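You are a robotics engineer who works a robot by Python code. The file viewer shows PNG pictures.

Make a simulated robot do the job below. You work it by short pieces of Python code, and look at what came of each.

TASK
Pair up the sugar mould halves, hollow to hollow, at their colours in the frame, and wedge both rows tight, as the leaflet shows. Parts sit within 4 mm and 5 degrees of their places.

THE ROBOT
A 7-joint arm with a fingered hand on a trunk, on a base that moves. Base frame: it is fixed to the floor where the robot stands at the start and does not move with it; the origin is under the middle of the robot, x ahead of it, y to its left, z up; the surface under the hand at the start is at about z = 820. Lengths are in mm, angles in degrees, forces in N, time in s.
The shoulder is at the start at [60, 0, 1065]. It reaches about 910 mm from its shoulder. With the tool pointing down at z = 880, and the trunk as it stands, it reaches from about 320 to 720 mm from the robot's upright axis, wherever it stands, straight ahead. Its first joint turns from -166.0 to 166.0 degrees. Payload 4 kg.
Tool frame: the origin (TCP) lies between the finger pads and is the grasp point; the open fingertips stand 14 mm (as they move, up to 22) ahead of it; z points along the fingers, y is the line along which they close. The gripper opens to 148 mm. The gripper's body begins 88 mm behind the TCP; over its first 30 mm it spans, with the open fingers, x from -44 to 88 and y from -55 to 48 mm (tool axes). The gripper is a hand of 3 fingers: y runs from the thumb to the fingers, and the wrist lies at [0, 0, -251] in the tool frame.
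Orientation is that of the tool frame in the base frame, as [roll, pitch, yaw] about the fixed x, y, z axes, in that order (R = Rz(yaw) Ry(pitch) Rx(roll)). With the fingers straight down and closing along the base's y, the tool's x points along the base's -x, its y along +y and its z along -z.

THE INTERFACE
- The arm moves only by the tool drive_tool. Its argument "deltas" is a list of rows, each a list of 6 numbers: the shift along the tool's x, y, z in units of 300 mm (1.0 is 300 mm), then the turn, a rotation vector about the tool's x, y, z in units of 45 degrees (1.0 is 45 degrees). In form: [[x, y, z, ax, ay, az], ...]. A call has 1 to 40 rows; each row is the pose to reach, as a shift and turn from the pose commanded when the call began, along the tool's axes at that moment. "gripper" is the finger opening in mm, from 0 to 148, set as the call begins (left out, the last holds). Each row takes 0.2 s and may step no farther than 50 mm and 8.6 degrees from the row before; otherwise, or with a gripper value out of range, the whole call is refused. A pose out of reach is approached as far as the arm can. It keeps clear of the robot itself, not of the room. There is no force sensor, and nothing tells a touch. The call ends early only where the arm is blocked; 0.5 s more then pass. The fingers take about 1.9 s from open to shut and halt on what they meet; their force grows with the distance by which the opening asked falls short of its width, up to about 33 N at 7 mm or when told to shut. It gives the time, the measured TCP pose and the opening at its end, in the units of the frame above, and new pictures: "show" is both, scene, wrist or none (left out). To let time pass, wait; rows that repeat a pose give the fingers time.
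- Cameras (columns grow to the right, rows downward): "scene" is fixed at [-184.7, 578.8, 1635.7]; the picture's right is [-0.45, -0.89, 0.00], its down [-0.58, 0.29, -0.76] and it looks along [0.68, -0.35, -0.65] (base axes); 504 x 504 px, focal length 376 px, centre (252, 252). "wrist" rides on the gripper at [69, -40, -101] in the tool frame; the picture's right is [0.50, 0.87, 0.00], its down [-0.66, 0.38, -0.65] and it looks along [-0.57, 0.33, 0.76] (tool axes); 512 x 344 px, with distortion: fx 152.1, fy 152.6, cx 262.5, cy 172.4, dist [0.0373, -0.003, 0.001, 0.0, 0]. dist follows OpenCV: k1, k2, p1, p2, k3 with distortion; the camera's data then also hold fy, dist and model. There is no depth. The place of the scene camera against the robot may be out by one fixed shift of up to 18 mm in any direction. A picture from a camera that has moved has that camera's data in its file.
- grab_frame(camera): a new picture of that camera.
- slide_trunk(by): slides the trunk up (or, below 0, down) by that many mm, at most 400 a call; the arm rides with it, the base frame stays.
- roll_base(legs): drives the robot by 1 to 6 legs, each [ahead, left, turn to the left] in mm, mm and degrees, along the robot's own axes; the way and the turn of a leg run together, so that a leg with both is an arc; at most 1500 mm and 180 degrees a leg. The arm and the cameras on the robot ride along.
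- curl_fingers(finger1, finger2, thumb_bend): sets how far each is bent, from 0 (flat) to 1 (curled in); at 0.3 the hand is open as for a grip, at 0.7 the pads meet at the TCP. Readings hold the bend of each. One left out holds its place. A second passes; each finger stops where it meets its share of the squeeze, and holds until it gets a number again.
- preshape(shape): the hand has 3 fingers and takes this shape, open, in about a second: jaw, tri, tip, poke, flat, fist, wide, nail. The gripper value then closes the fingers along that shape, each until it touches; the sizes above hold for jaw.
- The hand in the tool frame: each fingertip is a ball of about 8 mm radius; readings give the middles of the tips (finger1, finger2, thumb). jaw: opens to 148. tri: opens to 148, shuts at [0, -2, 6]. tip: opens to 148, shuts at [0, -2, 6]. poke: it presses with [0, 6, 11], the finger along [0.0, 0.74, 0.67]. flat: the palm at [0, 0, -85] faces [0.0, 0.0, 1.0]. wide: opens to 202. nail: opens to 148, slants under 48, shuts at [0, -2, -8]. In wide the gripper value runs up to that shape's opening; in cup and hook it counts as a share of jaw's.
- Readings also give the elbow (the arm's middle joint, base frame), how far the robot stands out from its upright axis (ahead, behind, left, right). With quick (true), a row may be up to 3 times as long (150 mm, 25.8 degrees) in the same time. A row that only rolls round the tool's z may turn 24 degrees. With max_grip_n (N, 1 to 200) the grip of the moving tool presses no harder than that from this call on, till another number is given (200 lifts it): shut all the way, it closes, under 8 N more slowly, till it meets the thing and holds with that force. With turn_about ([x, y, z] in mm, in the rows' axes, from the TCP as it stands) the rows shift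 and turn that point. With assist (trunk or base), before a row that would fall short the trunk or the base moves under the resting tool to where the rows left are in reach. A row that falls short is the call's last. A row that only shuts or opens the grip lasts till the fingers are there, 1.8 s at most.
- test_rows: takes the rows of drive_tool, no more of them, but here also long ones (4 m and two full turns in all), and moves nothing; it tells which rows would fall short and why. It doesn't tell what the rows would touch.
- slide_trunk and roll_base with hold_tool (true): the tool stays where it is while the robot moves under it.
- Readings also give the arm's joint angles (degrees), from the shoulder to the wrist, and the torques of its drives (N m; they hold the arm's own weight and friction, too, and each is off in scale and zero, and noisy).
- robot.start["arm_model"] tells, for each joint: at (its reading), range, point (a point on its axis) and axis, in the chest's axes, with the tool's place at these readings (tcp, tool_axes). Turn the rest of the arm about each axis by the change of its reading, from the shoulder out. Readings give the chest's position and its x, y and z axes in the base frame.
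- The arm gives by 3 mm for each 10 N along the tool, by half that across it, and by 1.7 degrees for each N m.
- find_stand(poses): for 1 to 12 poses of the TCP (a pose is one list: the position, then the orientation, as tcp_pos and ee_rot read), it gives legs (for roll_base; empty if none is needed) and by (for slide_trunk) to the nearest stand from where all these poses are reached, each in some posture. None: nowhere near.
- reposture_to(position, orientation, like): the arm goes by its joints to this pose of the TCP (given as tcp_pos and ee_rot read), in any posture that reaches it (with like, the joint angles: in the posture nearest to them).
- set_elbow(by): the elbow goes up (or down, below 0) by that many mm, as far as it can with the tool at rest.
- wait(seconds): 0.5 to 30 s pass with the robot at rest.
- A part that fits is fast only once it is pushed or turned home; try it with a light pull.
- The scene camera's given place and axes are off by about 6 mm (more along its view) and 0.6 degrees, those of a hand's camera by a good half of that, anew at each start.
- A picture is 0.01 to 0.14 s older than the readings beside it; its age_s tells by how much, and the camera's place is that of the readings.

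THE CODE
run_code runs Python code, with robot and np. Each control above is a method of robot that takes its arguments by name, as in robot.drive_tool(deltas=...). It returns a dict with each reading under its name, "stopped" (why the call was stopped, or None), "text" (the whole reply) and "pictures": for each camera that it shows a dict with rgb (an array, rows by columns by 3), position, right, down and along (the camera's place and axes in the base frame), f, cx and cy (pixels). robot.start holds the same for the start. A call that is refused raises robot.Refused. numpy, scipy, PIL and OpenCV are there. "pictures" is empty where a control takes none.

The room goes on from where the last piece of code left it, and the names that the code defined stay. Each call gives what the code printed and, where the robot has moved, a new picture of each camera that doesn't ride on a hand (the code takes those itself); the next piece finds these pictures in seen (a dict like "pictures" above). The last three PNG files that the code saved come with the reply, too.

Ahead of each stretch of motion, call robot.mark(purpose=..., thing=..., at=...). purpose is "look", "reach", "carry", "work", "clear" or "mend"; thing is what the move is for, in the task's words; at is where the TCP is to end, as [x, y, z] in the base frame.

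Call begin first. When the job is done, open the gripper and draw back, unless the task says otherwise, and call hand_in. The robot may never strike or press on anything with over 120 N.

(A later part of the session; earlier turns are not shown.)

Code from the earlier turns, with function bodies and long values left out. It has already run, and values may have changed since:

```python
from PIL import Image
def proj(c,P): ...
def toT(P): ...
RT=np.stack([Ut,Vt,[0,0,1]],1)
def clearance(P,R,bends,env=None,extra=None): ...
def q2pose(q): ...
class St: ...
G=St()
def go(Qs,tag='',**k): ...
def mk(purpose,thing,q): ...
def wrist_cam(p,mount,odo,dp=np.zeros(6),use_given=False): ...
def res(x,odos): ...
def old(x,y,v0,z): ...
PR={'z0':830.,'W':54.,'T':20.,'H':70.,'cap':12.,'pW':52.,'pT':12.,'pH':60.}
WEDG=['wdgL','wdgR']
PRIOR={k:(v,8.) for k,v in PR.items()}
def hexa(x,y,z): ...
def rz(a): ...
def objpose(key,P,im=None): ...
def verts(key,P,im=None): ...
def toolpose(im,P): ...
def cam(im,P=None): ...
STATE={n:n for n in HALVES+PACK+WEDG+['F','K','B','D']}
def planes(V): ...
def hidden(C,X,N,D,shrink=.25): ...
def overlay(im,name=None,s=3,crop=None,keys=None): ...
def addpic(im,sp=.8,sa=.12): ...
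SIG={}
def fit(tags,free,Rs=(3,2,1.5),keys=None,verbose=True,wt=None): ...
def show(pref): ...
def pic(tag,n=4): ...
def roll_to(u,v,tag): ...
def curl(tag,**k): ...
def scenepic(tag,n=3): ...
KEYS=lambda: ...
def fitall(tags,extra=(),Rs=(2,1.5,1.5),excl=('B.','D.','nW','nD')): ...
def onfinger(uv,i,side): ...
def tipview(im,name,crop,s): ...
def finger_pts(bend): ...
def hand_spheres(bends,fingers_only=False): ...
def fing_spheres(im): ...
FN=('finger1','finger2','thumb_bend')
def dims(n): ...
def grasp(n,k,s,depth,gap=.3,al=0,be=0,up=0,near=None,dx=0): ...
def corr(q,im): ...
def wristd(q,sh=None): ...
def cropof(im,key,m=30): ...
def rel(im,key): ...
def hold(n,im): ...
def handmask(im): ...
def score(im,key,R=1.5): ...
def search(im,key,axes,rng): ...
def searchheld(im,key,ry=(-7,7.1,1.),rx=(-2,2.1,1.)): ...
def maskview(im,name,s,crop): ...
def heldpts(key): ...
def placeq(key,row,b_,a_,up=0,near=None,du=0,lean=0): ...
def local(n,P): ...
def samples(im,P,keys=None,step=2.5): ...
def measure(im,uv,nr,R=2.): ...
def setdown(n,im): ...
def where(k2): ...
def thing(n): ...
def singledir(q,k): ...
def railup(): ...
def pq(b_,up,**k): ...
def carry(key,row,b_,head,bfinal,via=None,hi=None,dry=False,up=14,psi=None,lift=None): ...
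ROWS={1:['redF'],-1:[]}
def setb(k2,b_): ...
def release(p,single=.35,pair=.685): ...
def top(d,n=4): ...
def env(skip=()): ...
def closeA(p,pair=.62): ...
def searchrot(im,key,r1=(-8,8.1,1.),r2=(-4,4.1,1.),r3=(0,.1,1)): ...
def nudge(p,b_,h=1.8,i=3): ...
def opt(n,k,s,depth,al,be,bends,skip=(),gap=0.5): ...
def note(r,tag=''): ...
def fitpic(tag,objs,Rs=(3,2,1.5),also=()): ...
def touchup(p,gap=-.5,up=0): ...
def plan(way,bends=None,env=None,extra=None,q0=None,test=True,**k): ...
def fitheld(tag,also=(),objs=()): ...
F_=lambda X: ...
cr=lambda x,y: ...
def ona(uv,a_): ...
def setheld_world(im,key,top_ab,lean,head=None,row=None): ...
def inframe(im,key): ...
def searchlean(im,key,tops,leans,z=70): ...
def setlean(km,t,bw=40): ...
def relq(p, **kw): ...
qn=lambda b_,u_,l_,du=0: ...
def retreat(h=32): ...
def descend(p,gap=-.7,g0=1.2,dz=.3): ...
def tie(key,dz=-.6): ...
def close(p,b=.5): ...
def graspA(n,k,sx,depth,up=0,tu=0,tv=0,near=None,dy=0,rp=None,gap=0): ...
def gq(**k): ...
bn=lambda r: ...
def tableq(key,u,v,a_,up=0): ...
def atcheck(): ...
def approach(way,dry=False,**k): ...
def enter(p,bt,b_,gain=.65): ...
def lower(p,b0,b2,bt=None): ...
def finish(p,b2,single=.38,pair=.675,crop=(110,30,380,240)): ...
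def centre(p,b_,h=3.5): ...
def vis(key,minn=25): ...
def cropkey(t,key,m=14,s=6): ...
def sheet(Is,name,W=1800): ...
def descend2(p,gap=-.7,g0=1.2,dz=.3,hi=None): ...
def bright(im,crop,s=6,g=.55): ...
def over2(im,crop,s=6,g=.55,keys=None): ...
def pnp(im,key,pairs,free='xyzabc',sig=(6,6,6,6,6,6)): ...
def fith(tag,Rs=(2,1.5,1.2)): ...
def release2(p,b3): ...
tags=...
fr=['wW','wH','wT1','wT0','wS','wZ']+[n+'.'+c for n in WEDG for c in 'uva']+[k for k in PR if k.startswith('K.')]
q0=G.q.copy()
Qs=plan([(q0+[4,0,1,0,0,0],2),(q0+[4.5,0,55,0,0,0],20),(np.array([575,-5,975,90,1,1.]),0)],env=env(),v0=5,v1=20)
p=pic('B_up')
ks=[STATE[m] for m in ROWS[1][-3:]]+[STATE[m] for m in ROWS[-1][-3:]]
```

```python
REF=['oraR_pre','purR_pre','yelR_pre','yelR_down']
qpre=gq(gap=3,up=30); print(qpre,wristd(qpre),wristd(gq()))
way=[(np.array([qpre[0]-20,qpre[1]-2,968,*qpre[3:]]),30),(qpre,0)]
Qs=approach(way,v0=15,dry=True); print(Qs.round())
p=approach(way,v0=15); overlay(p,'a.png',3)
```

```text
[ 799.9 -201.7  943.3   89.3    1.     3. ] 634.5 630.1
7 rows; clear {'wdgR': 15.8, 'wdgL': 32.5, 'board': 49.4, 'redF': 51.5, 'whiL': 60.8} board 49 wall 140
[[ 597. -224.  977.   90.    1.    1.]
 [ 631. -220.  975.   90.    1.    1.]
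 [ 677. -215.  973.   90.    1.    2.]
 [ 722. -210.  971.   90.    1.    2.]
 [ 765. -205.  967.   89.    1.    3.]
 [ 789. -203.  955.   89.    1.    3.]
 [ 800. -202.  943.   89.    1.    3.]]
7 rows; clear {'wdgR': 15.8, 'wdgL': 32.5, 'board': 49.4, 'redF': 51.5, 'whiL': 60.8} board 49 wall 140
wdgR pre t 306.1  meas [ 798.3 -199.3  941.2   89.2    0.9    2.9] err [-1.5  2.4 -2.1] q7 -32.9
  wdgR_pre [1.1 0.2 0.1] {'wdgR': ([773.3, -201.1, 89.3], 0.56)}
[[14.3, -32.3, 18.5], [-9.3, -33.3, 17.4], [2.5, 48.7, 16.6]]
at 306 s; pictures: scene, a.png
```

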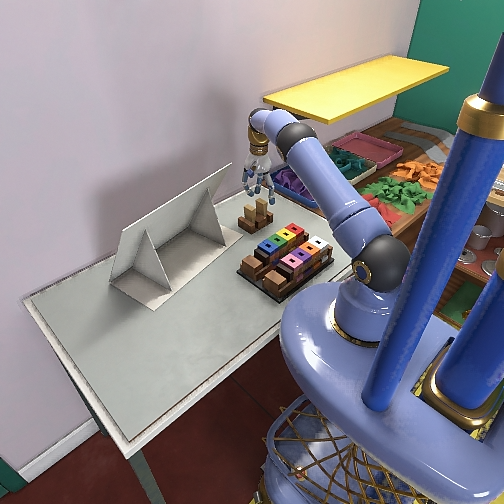

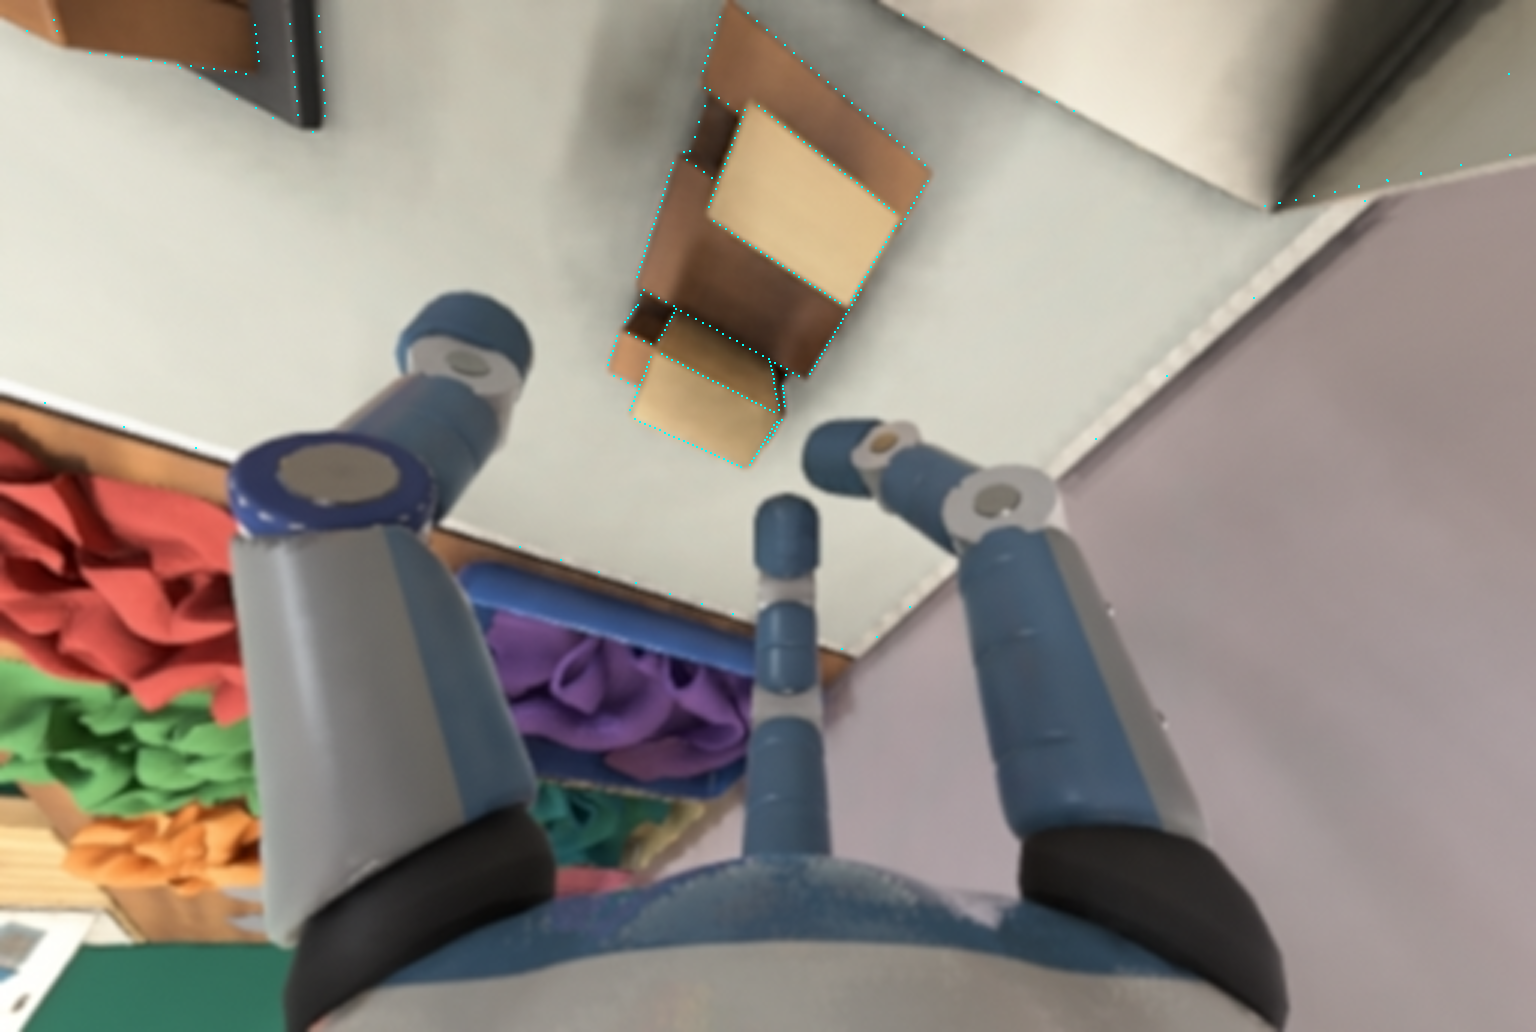

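```python
G.job.update(depth=8,dx=.5)
p,r=descend2(p,gap=-.8,g0=.8)
Image.fromarray(over2(p,np.array((150,50,330,220)),g=.9)).save('a.png')
```

```text
3 rows; clear {'wdgR': 2.4, 'wdgL': 23.1, 'K0': 35.4, 'K1': 36.8, 'board': 52.8} board 53 wall 141
wdgR down t 307.6  meas [ 793.4 -203.8  918.3   89.3    1.3    3.2] err [-3.1 -0.2  0.6] q7 -34.5
  wdgR_at [ 1.7  1.1 -0.1] {'wdgR': ([773.3, -201.1, 89.3], 0.54)}
[[10.4, -28.3, -4.5], [-13.1, -29.3, -5.7], [-1.4, 52.7, -7.0]]
ok True
at 308 s; pictures: scene, a.png
```

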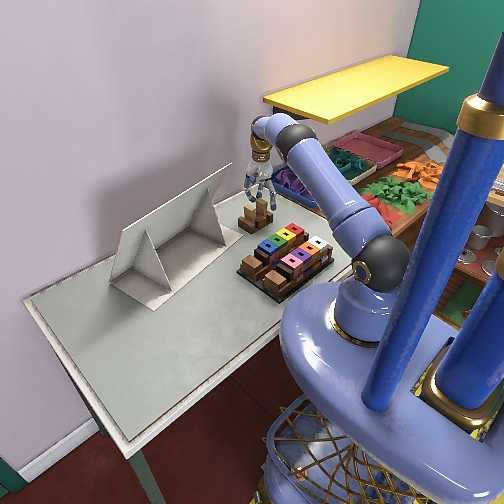

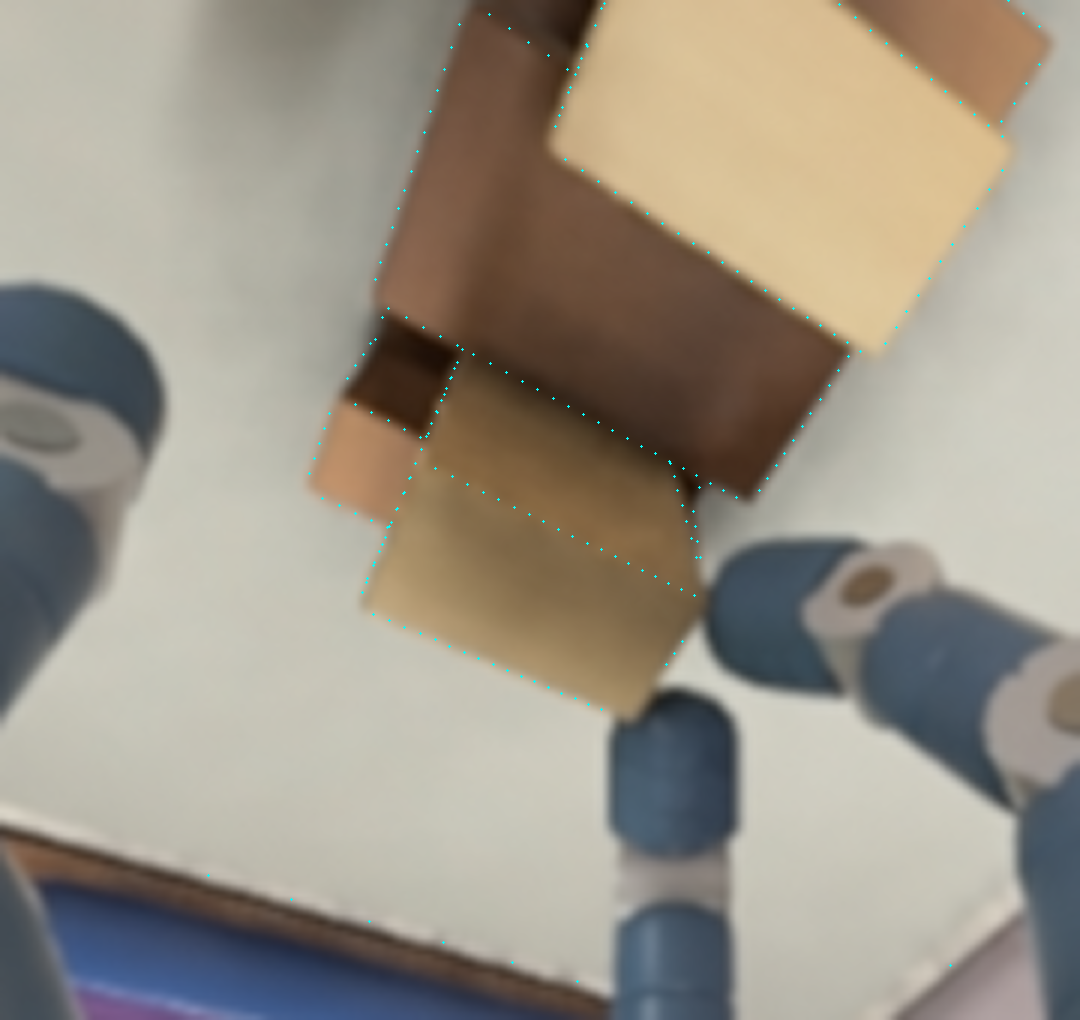

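```python
G.force=15
go(np.array([G.q+[-.3,.6,-2.3,0,0,0]]),'touch-up',max_grip_n=G.force); p=pic('wdgR_at'); fitpic('wdgR_at',['wdgR'],also=['wdgR_pre']+REF); r=rel(p,'wdgR'); print(r.round(1).tolist())
def closeW(p,b=.62):
    n=G.job['n']; curl('close',**dict(zip(FN,(.7,.7,b)))); G.lastk=2
    if G.r['fingertips'][2][1]<-47: note(robot.wait(seconds=.6),'wait'); print(G.r['fingertips'])
    key=hold(n,p); p2=pic(n+'_held')
    for c in 'xyzabc': PR[n+'_held:'+c]=PR[n+'_at:'+c]; PRIOR[n+'_held:'+c]=(PR[n+'_at:'+c],PRIOR[n+'_held:'+c][1])
    PRIOR[key+'.z']=(PR[key+'.z'],.6)
    p2['state'].pop('D'); searchheld(p2,key); fitpic(n+'_held',[key],Rs=(2,1.5,1.2)); print(rel(p2,key))
    o,Ro=objpose(key,PR,p2); print('bottom',toT(o)[0],'lean',np.degrees(RT.T@Ro[:,2])[:2]); return p2,key
if abs(r[:2,0].mean())<2.2 and r[:2,2].mean()<-6: p,key=closeW(p)
Image.fromarray(over2(p,np.array((150,50,330,220)),g=.9)).save('a.png')
```

```text
touch-up t 308.3  meas [ 792.8 -202.3  915.7   89.3    1.3    3.2] err [-3.4  0.7  0.3] q7 -34.5
  wdgR_at [2.2 1.1 0.4] {'wdgR': ([773.3, -201.1, 89.3], 0.53)}
[[11.7, -28.2, -6.7], [-11.8, -29.2, -7.8], [-0.2, 51.9, -8.9]]
close t 309.5  meas [ 792.9 -202.4  915.7   89.3    1.3    3.2] err [-3.3  0.5  0.3] q7 -34.5
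  bend [0.68, 0.68, 0.55] tips [[6.2, 8.4, 5.7], [-7.9, 7.9, 6.7], [0.5, -42.1, 7.8]] open 36.0
search 0.42 (np.float64(-5.0), np.float64(-1.0))
  wdgR_held [2.2 1.  0.5] {'wdgR@h': ([-0.4, -18.6, -2.0, -0.8, 3.0, -0.9], 0.61)}
[[  6.2 -27.1  -7.5]
 [ -7.9 -26.4  -8.6]
 [  1.3  23.5  -9.9]]
bottom [ 777.9 -198.1  834.8] lean [-0.8 -2.9]
at 309 s; pictures: scene, a.png
```

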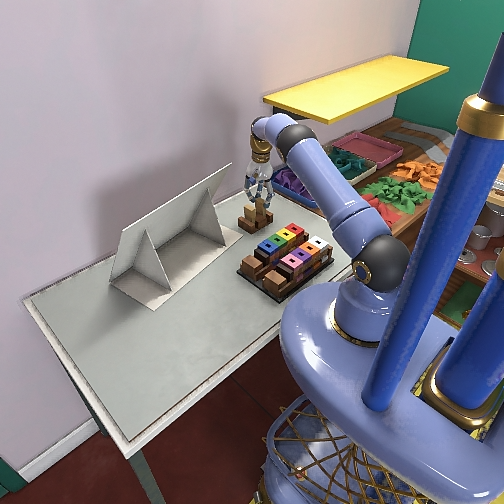

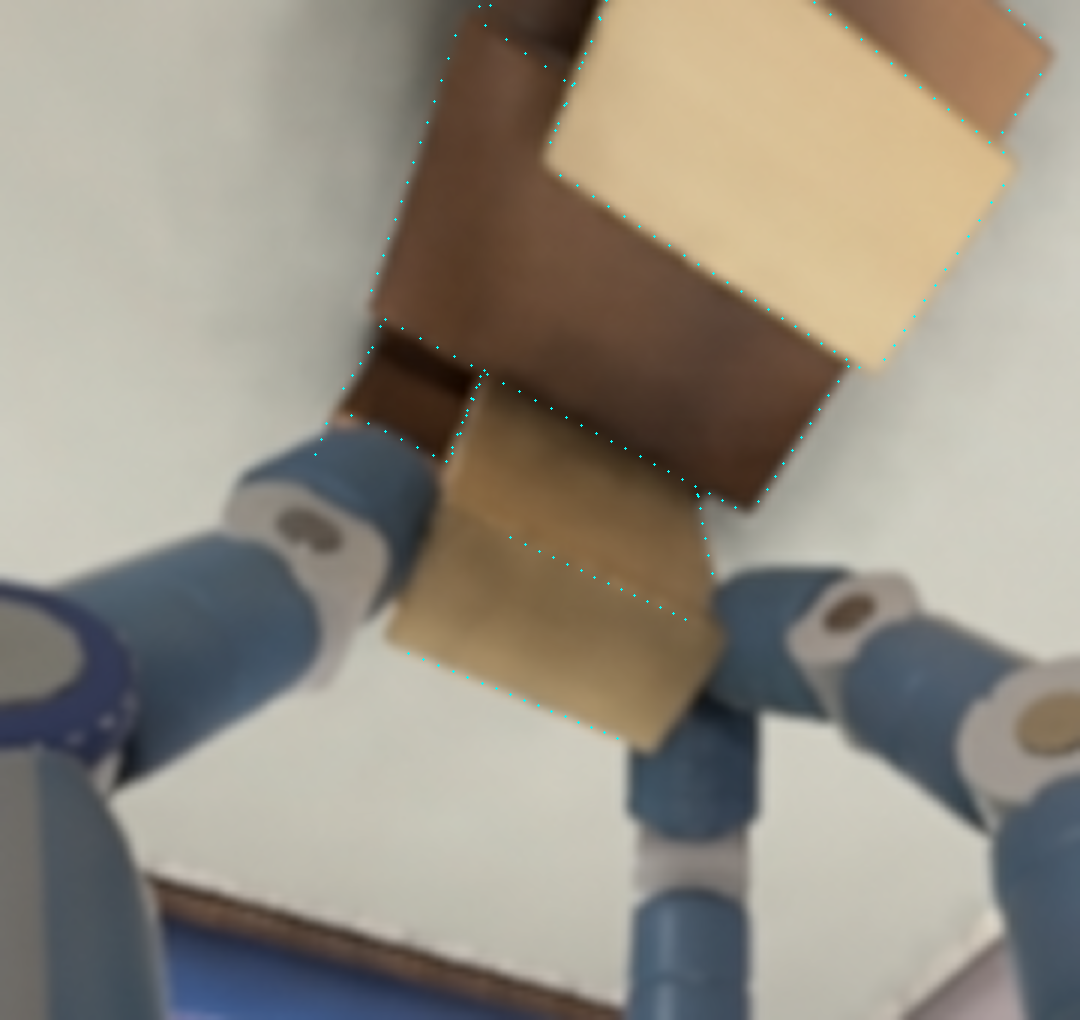

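```python
G.key,G.row,G.head=key,1,90
for c,v_ in (('a',-.4),('b',1.5)): PR[key+'.'+c]=v_; PRIOR[key+'.'+c]=(v_,3)
LEAN=4.4
def wq(z,db=0,du=0,lean=LEAN,rear=177.):
    return pq((rear+PR['F.b0']+.151*z)/2+db,z,near=90,du=du,lean=lean)
off=np.array([-1.,-1.,-1.,0,0,0]); qp=wq(74); q0=G.q.copy(); print(qp)
way=[(q0+[0,0,58,0,0,0],14),(np.array([715,-190,1000,90,1,2.]),50),(qp+off+[22,0,14,0,0,0],20),(qp+off,0)]
Qs=plan(way,env=env(),extra=heldpts(key),v0=8); print(Qs.round(),top(G.worst,9))
```

```text
[608.7   8.  998.6  89.3   0.8  -2.8]
11 rows; clear {'K0': 0.6, 'K1': 2.4, 'K3': 4.5, 'table': 6.9, 'bluR': 13.1} board 47 wall 144
[[ 796. -203.  926.   89.    1.    3.]
 [ 796. -203.  944.   89.    1.    3.]
 [ 791. -202.  973.   89.    1.    3.]
 [ 750. -195.  988.   90.    1.    3.]
 [ 713. -173.  999.   90.    1.    2.]
 [ 691. -134. 1003.   90.    1.    1.]
 [ 673.  -93. 1006.   90.    1.   -0.]
 [ 655.  -52. 1008.   89.    1.   -1.]
 [ 638.  -13. 1010.   89.    1.   -2.]
 [ 621.    6. 1006.   89.    1.   -3.]
 [ 608.    7.  998.   89.    1.   -3.]] {'K0': 0.6, 'K1': 2.4, 'K3': 4.5, 'table': 6.9, 'bluR': 13.1, 'pakF': 13.8, 'grnN': 14.0, 'bluL': 14.3, 'grnF': 15.4}
at 309 s; pictures: scene
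```

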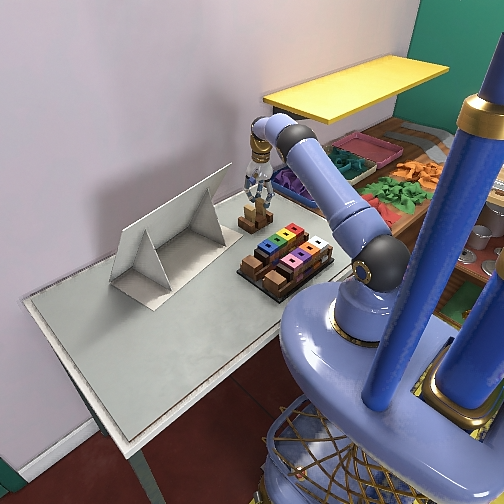

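```python
mk('carry','wedge',wq(2)); go(Qs,'wdgR carry'); p,bt=fith('wdgR_over',Rs=(3,2.5,1.5,1.2)); print(G.r['fingertips'])
sheet([over2(p,np.array((170,60,310,200)),g=.8),bright(p,(170,60,310,200),g=.8)],'a.png')
```

```text
wdgR carry t 312.1  meas [606.3   8.  996.9  89.1   0.9  -2.8] err [-1.4  1.  -0.7] q7 -13.1
  wdgR_over [ 0.7  1.2 -1.1] {'wdgR@h': ([-0.6, -18.4, -1.9, -1.2, 0.3, -0.8], 0.72)}
[0.69, 0.69, 0.55] 36.0
wdgR@h bottom [ -0.  185.3  71.1] top [ -1.2 193.5 153.8] heading 89.6 lean 5.6
[[6.2, 8.4, 5.7], [-7.3, 7.6, 5.5], [0.5, -42.1, 7.8]]
at 312 s; pictures: scene, a.png
```

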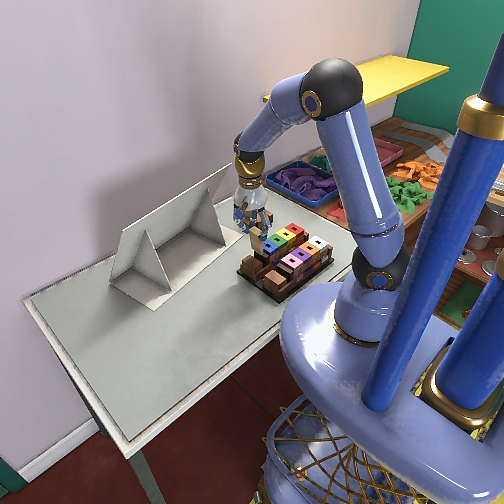

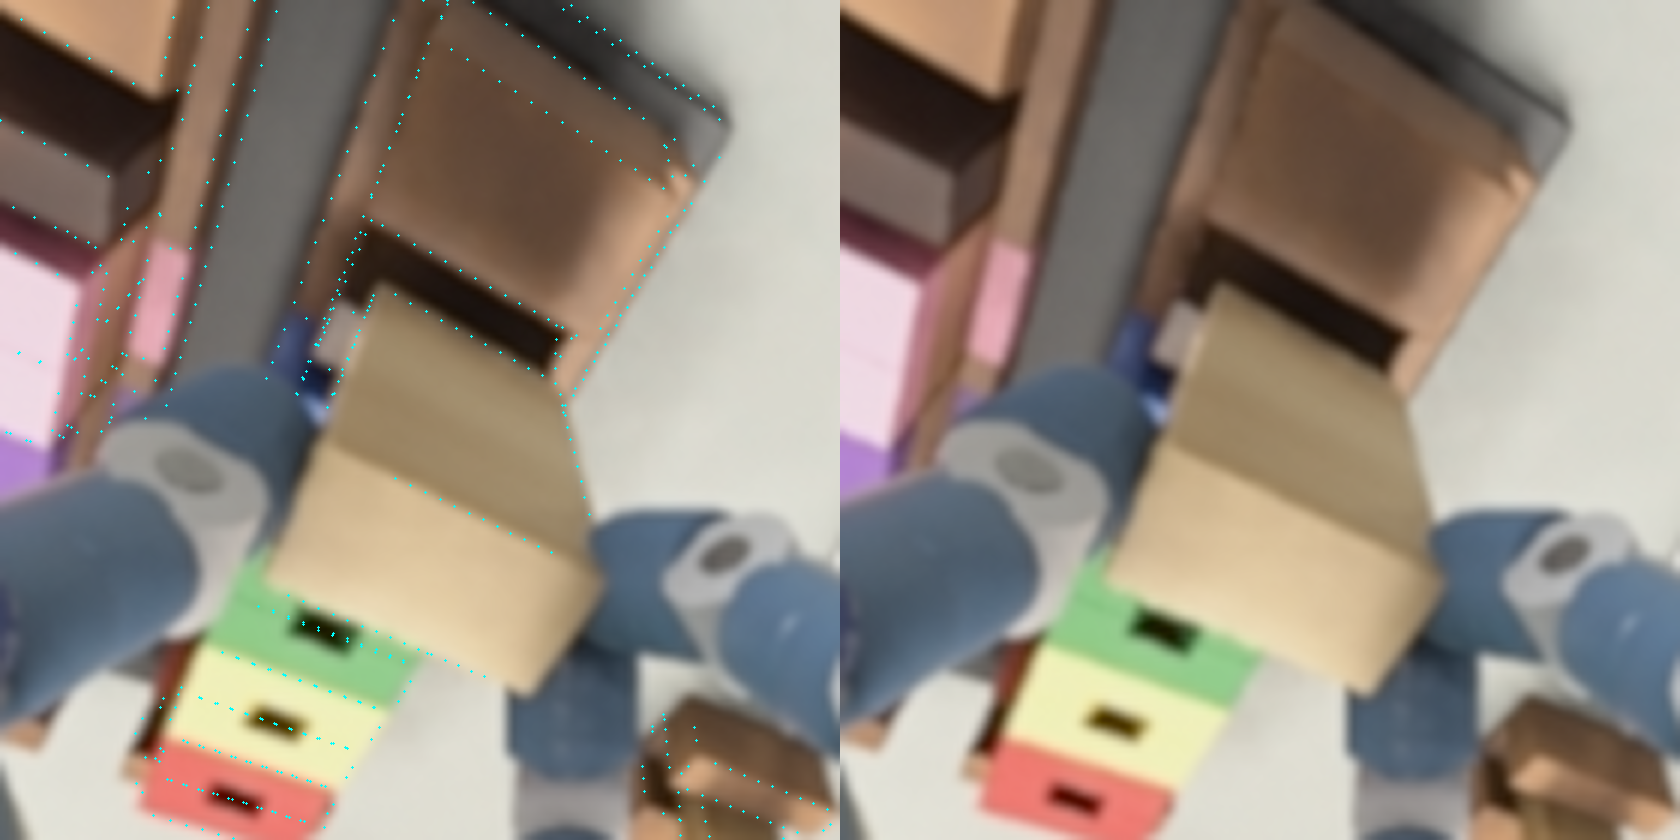

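```python
for c in 'xyzabc': PRIOR[key+'.'+c]=(PR[key+'.'+c],.7 if c!='z' else .3)
Qs=np.array([corr(wq(z_,db=-.8),p) for z_ in (67,61,54,46,38)]); print(Qs)
go(Qs,'wdgR enter'); p,bt=fith('wdgR_in',Rs=(1.5,1.2)); print(G.r['fingertips'])
sheet([over2(p,np.array((170,60,310,200)),g=.8),bright(p,(170,60,310,200),g=.8)],'a.png')
```

```text
[[608.9   5.1 993.4  89.5  -0.1  -1.5]
 [608.9   4.6 987.4  89.5  -0.1  -1.5]
 [608.9   4.1 980.4  89.5  -0.1  -1.5]
 [608.9   3.5 972.4  89.5  -0.1  -1.5]
 [608.9   2.9 964.4  89.5  -0.1  -1.5]]
wdgR enter t 313.7  meas [606.2   3.4 963.7  89.7  -0.3  -1.7] err [-2.7  0.5 -0.7] q7 -18.4
  wdgR_in [ 1.5  0.7 -1.1] {'wdgR@h': ([-0.5, -18.4, -1.9, -1.1, 0.6, -0.8], 0.59)}
[0.69, 0.69, 0.55] 36.0
wdgR@h bottom [ -1.2 182.1  38.2] top [ -0.7 188.1 121.1] heading 90.3 lean 4.2
[[6.2, 8.4, 5.7], [-7.3, 7.6, 5.5], [0.5, -42.1, 7.8]]
at 314 s; pictures: scene, a.png
```

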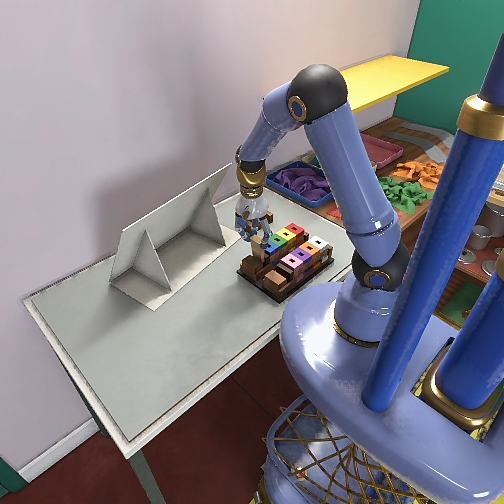

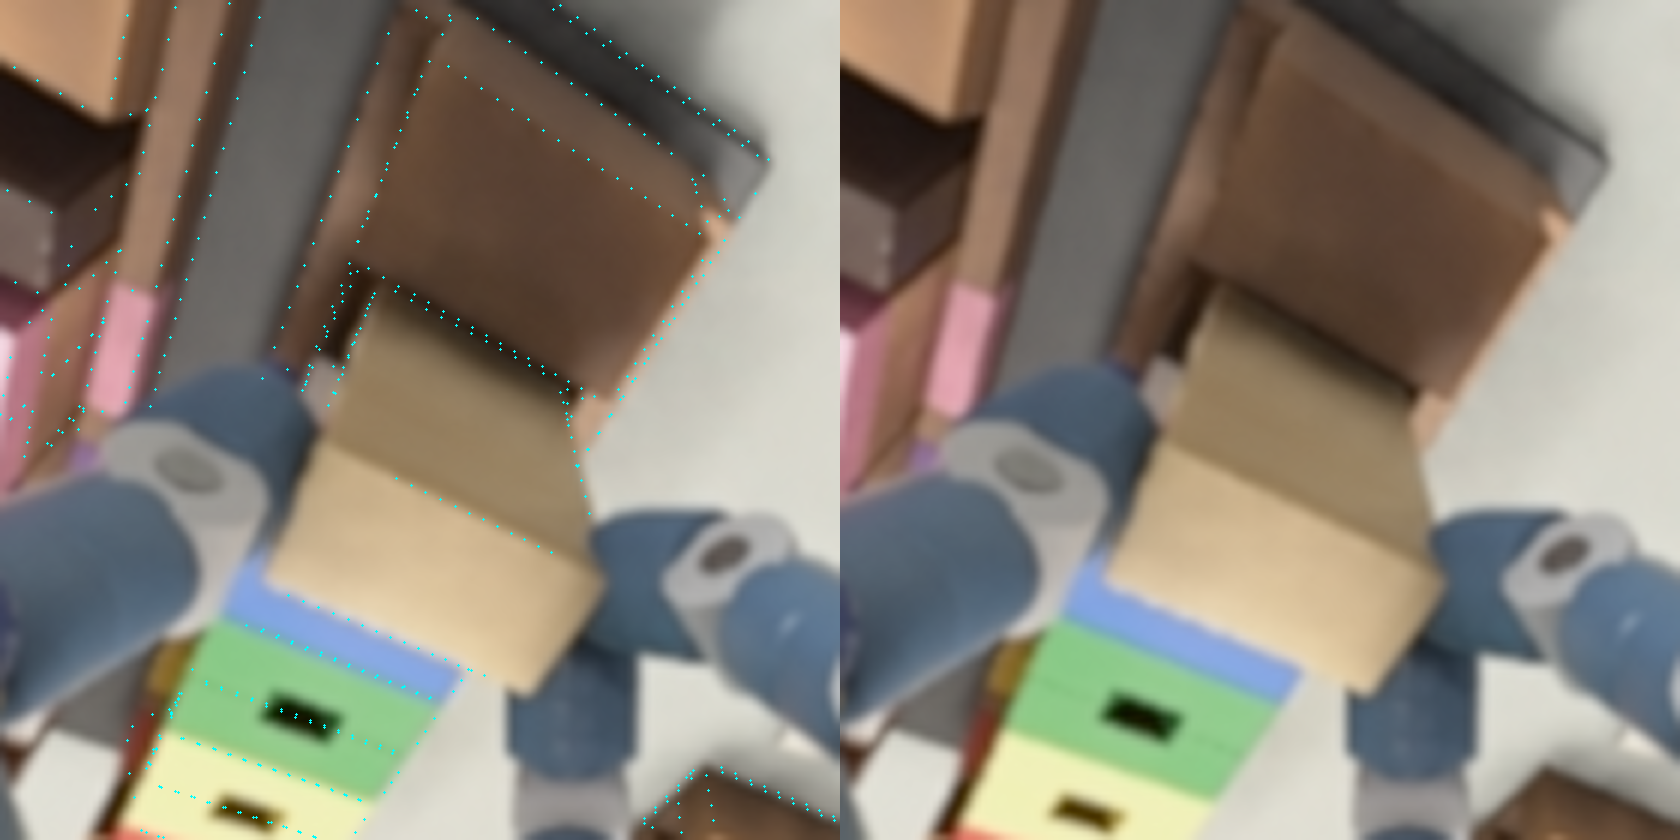

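```python
for c,v_ in zip('xyzabc',[-0.6,-18.4,-1.9,-1.15,0.4,-0.8]): PR[key+'.'+c]=v_
G.force=28
def wq2(z,du=0): return pq(min(182.0,180.2+.151*z),z,near=90,du=du,lean=LEAN)
mk('work','wedge',wq2(0))
Qs=np.array([corr(wq2(z_,du=-.7),p) for z_ in (30,22,15,10,7,5)]); print(Qs)
go(Qs,'wdgR down',max_grip_n=G.force); 
def fitrow(p,row,extra=(),nlast=3):
    t=p['tag']; ks=[STATE[m] for m in ROWS[row][-nlast:]]
    for k_ in ks: PRIOR[k_+'.v']=(PR[k_+'.v'],2)
    fit([t],[t+':'+c for c in 'xyzabc']+[k_+'.'+c for k_ in ks for c in 'v']+[k_+'.'+c for k_ in extra for c in 'xyzabc'],Rs=(2,1.5,1.2),keys=set(p['state'].values())-{'B','D'},verbose=False)
    print({k_:where(k_).round(1).tolist() for k_ in ks})
for c in 'xyzabc': PRIOR[key+'.'+c]=(PR[key+'.'+c],1.5)
p,bt=fith('wdgR_d1',Rs=(2.5,1.5,1.2)); fitrow(p,1,[key]); inframe(p,key); print(G.r['fingertips'],[k for k in G.r if 'torq' in k])
sheet([over2(p,np.array((170,60,310,200)),g=.8),bright(p,(170,60,310,200),g=.8)],'a.png')
```

```text
[[609.    3.1 956.3  89.3   0.2  -1.5]
 [609.    3.1 948.3  89.3   0.2  -1.5]
 [609.    3.1 941.3  89.3   0.2  -1.5]
 [609.    2.8 936.3  89.3   0.2  -1.5]
 [609.    2.4 933.3  89.3   0.2  -1.5]
 [609.    2.1 931.3  89.3   0.2  -1.5]]
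wdgR down t 315.3  meas [605.9   2.1 932.   89.5   0.2  -1.6] err [-3.1 -0.   0.7] q7 -21.1
  wdgR_d1 [ 2.1  0.7 -0.4] {'wdgR@h': ([-0.0, -18.6, -2.6, -1.4, 1.0, -0.9], 0.93)}
[0.69, 0.69, 0.55] 36.0
wdgR@h bottom [ -0.2 181.5   7.7] top [ -0.6 187.1  90.6] heading 90.3 lean 3.8
{'bluR@f': [1.1, 130.4, 89.5], 'bluL@f': [-0.0, 150.6, -89.4], 'pakF@f': [0.2, 170.0, -90.9]}
wdgR@h bottom [ -0.2 181.5   7.7] top [ -0.6 187.   90.7] heading 90.3 lean 3.8
[[6.2, 8.4, 5.7], [-7.3, 7.6, 5.5], [0.5, -42.1, 7.8]] ['joint torques']
at 315 s; pictures: scene, a.png
```

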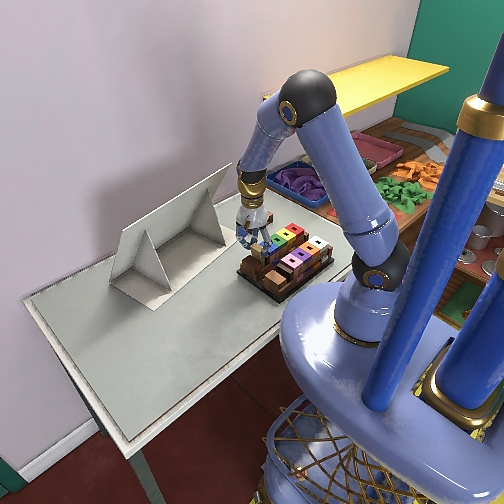

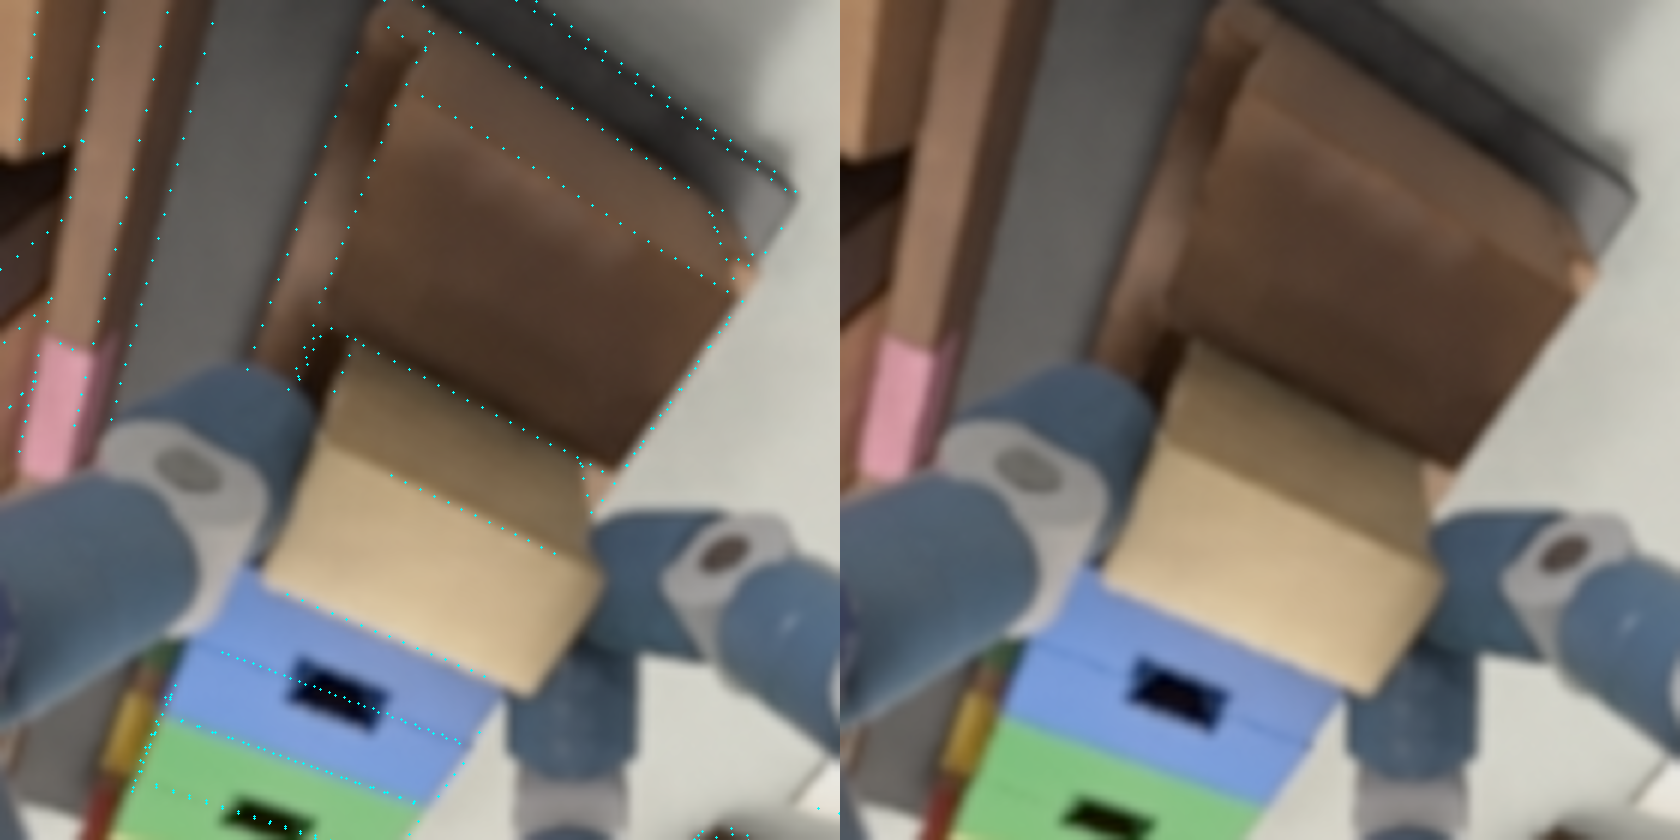

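```python
tq0=np.array(G.r['joint torques']); 
def pushrows(ds,q0=None):
    q0=G.q if q0 is None else q0
    return np.array([q0+[0,-d_*.11,-d_,0,0,0] for d_ in ds])
def wstate(tag,row):
    for c in 'xyzabc': PRIOR[G.key+'.'+c]=(PR[G.key+'.'+c],1.5 if c!='z' else 2.5)
    p,bt=fith(tag,Rs=(2.5,1.5,1.2)); fitrow(p,row,[G.key]); inframe(p,G.key); print('tips',G.r['fingertips'],'dtorque',(np.array(G.r['joint torques'])-tq0).round(1))
    sheet([over2(p,np.array((170,60,310,200)),g=.8),bright(p,(170,60,310,200),g=.8)],'a.png'); return p
go(pushrows([3,6,9]),'wdgR push'); p=wstate('wdgR_d2',1)
```

```text
wdgR push t 316.2  meas [607.5   1.6 924.   89.6   0.1  -1.6] err [-1.5  0.5  1.7] q7 -21.9
  wdgR_d2 [ 0.9 -0.3  0.1] {'wdgR@h': ([-0.1, -18.7, -3.3, -1.4, 1.6, -0.9], 0.96)}
[0.69, 0.69, 0.55] 35.9
wdgR@h bottom [ -0.2 181.2   0.9] top [ -0.5 185.9  83.9] heading 90.5 lean 3.2
{'bluR@f': [1.1, 130.1, 89.5], 'bluL@f': [-0.0, 152.3, -89.4], 'pakF@f': [0.2, 170.1, -90.9]}
wdgR@h bottom [ -0.2 181.2   0.9] top [ -0.5 185.9  83.9] heading 90.5 lean 3.2
tips [[6.2, 8.4, 5.7], [-7.3, 7.6, 5.5], [0.5, -42.1, 7.8]] dtorque [-0.   1.2  0.8  1.3  0.2 -0.   0. ]
at 316 s; pictures: scene, a.png
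```

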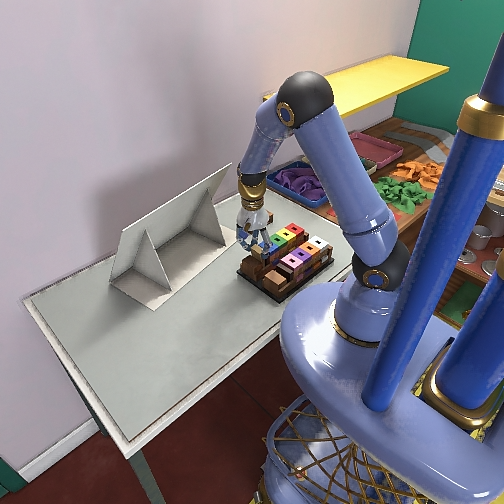

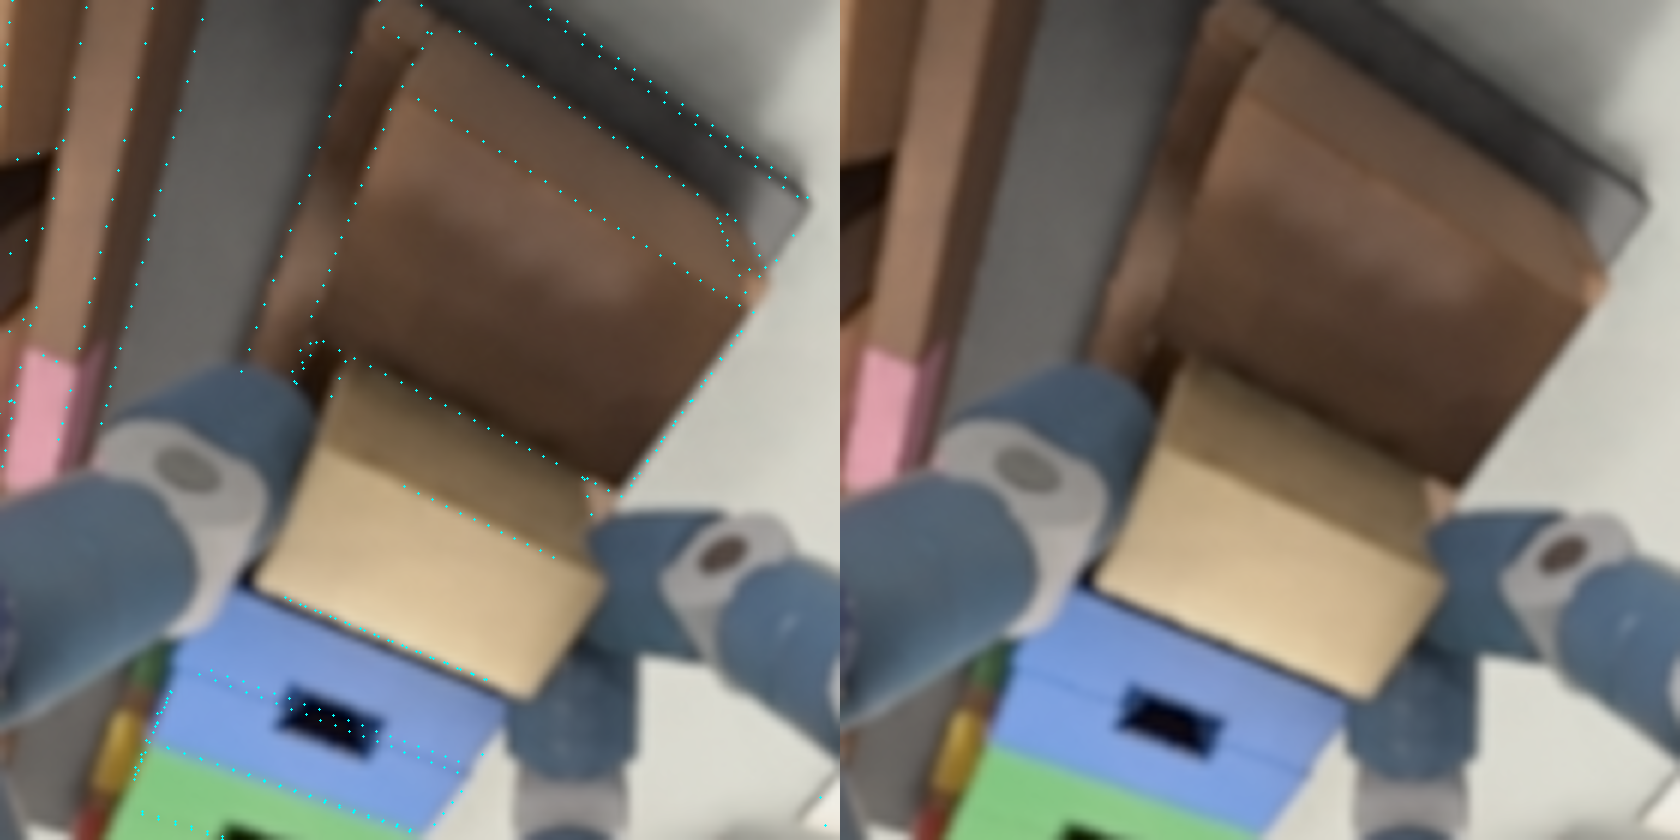

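```python
curl('firm',**dict(zip(FN,(.71,.71,.65))))
go(pushrows([3,6,8,10]),'wdgR press'); p=wstate('wdgR_d3',1)
```

```text
firm t 317.1  meas [609.1  -0.3 924.1  89.7  -0.2  -1.6] err [ 0.1 -1.4  1.8] q7 -21.7
  bend [0.7, 0.7, 0.56] tips [[5.6, 4.5, 6.0], [-7.1, 5.5, 6.0], [-0.1, -44.9, 10.4]] open 35.3
wdgR press t 318.2  meas [609.5   0.5 919.2  89.4  -0.   -1.5] err [0.5 0.5 6.9] q7 -22.2
  wdgR_d3 [ 1.2  0.1 -0.6] {'wdgR@h': ([-0.6, -18.9, -6.7, -1.6, 0.5, -0.5], 0.84)}
[0.71, 0.71, 0.56] 35.0
wdgR@h bottom [  2.2 178.6  -1.1] top [  1.7 184.7  81.8] heading 89.9 lean 4.2
{'bluR@f': [1.1, 129.7, 89.5], 'bluL@f': [-0.0, 152.2, -89.4], 'pakF@f': [0.2, 170.2, -90.9]}
wdgR@h bottom [  2.4 178.8  -1. ] top [  1.8 184.7  81.9] heading 89.8 lean 4.1
tips [[6.8, 3.2, 5.2], [-6.1, 3.9, 4.4], [0.1, -45.8, 10.8]] dtorque [ 0.9  6.3  0.7  5.4 -0.3  0.4 -0.1]
at 318 s; pictures: scene, a.png
```

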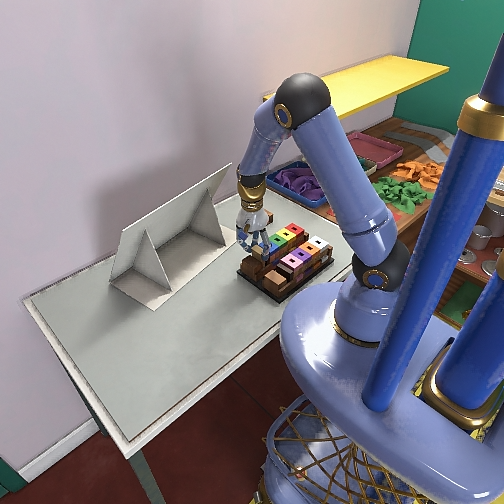

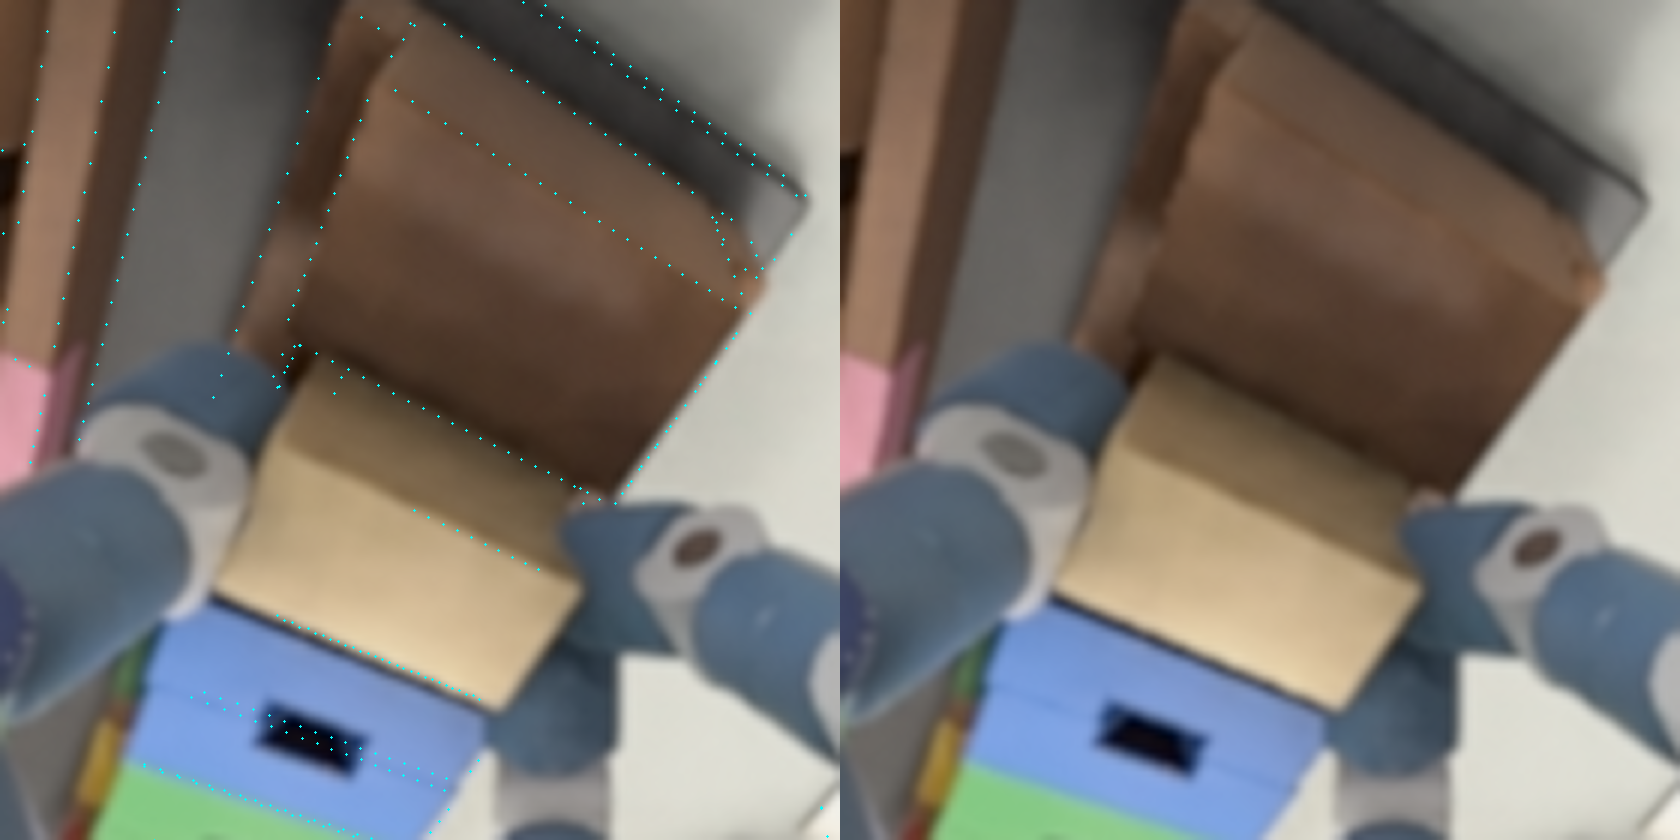

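```python
T1,W2,H_=PR['wT1']/2,PR['wW']/2,PR['wH']
o,Ro=objpose(key,PR,p)
for l in [(T1,W2,H_),(T1,-W2,H_),(-T1,-W2,H_),(-T1,W2,H_)]: print(l,((proj(cam(p),(o+Ro@np.array(l))[None])-[170,60])*6).round())
px=lambda x,y:(170+x/6,60+y/6)
pnp(p,key,[((T1,-W2,H_),px(585,592)),((-T1,-W2,H_),px(500,712)),((-T1,W2,H_),px(213,583)),((T1,W2,H_),px(272,440))],sig=(6,6,6,1.5,1,1)); inframe(p,key)
_hm=handmask
fitpic(p['tag'],[key],Rs=(1.5,1.2)); inframe(p,key); print(rel(p,key))
sheet([over2(p,np.array((170,60,310,200)),g=.8),bright(p,(170,60,310,200),g=.8)],'a.png')
```

```text
(np.float64(11.095527716605888), np.float64(19.733531439776915), np.float64(83.10798328254842)) [[306. 459.]]
(np.float64(11.095527716605888), np.float64(-19.733531439776915), np.float64(83.10798328254842)) [[604. 601.]]
(np.float64(-11.095527716605888), np.float64(-19.733531439776915), np.float64(83.10798328254842)) [[521. 717.]]
(np.float64(-11.095527716605888), np.float64(19.733531439776915), np.float64(83.10798328254842)) [[244. 602.]]
pnp [  0.9 -22.7  -8.8  -2.9   1.2  -0.3] [-0.1 -0.  -0.1 -0.2 -0.1  0.6  0.3 -0.4]
wdgR@h bottom [  0.2 181.2   0.9] top [ -2.2 186.4  83.8] heading 89.6 lean 3.6
  wdgR_d3 [ 1.2  0.1 -0.6] {'wdgR@h': ([0.8, -22.8, -8.6, -2.5, 1.6, -0.5], 0.9)}
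wdgR@h bottom [ -0.5 181.6   0.8] top [ -2.3 186.2  83.7] heading 89.9 lean 3.1
[[  6.2 -25.8 -14.3]
 [ -6.7 -26.4 -13.8]
 [  0.1  23.4 -18.9]]
at 318 s; pictures: a.png
```

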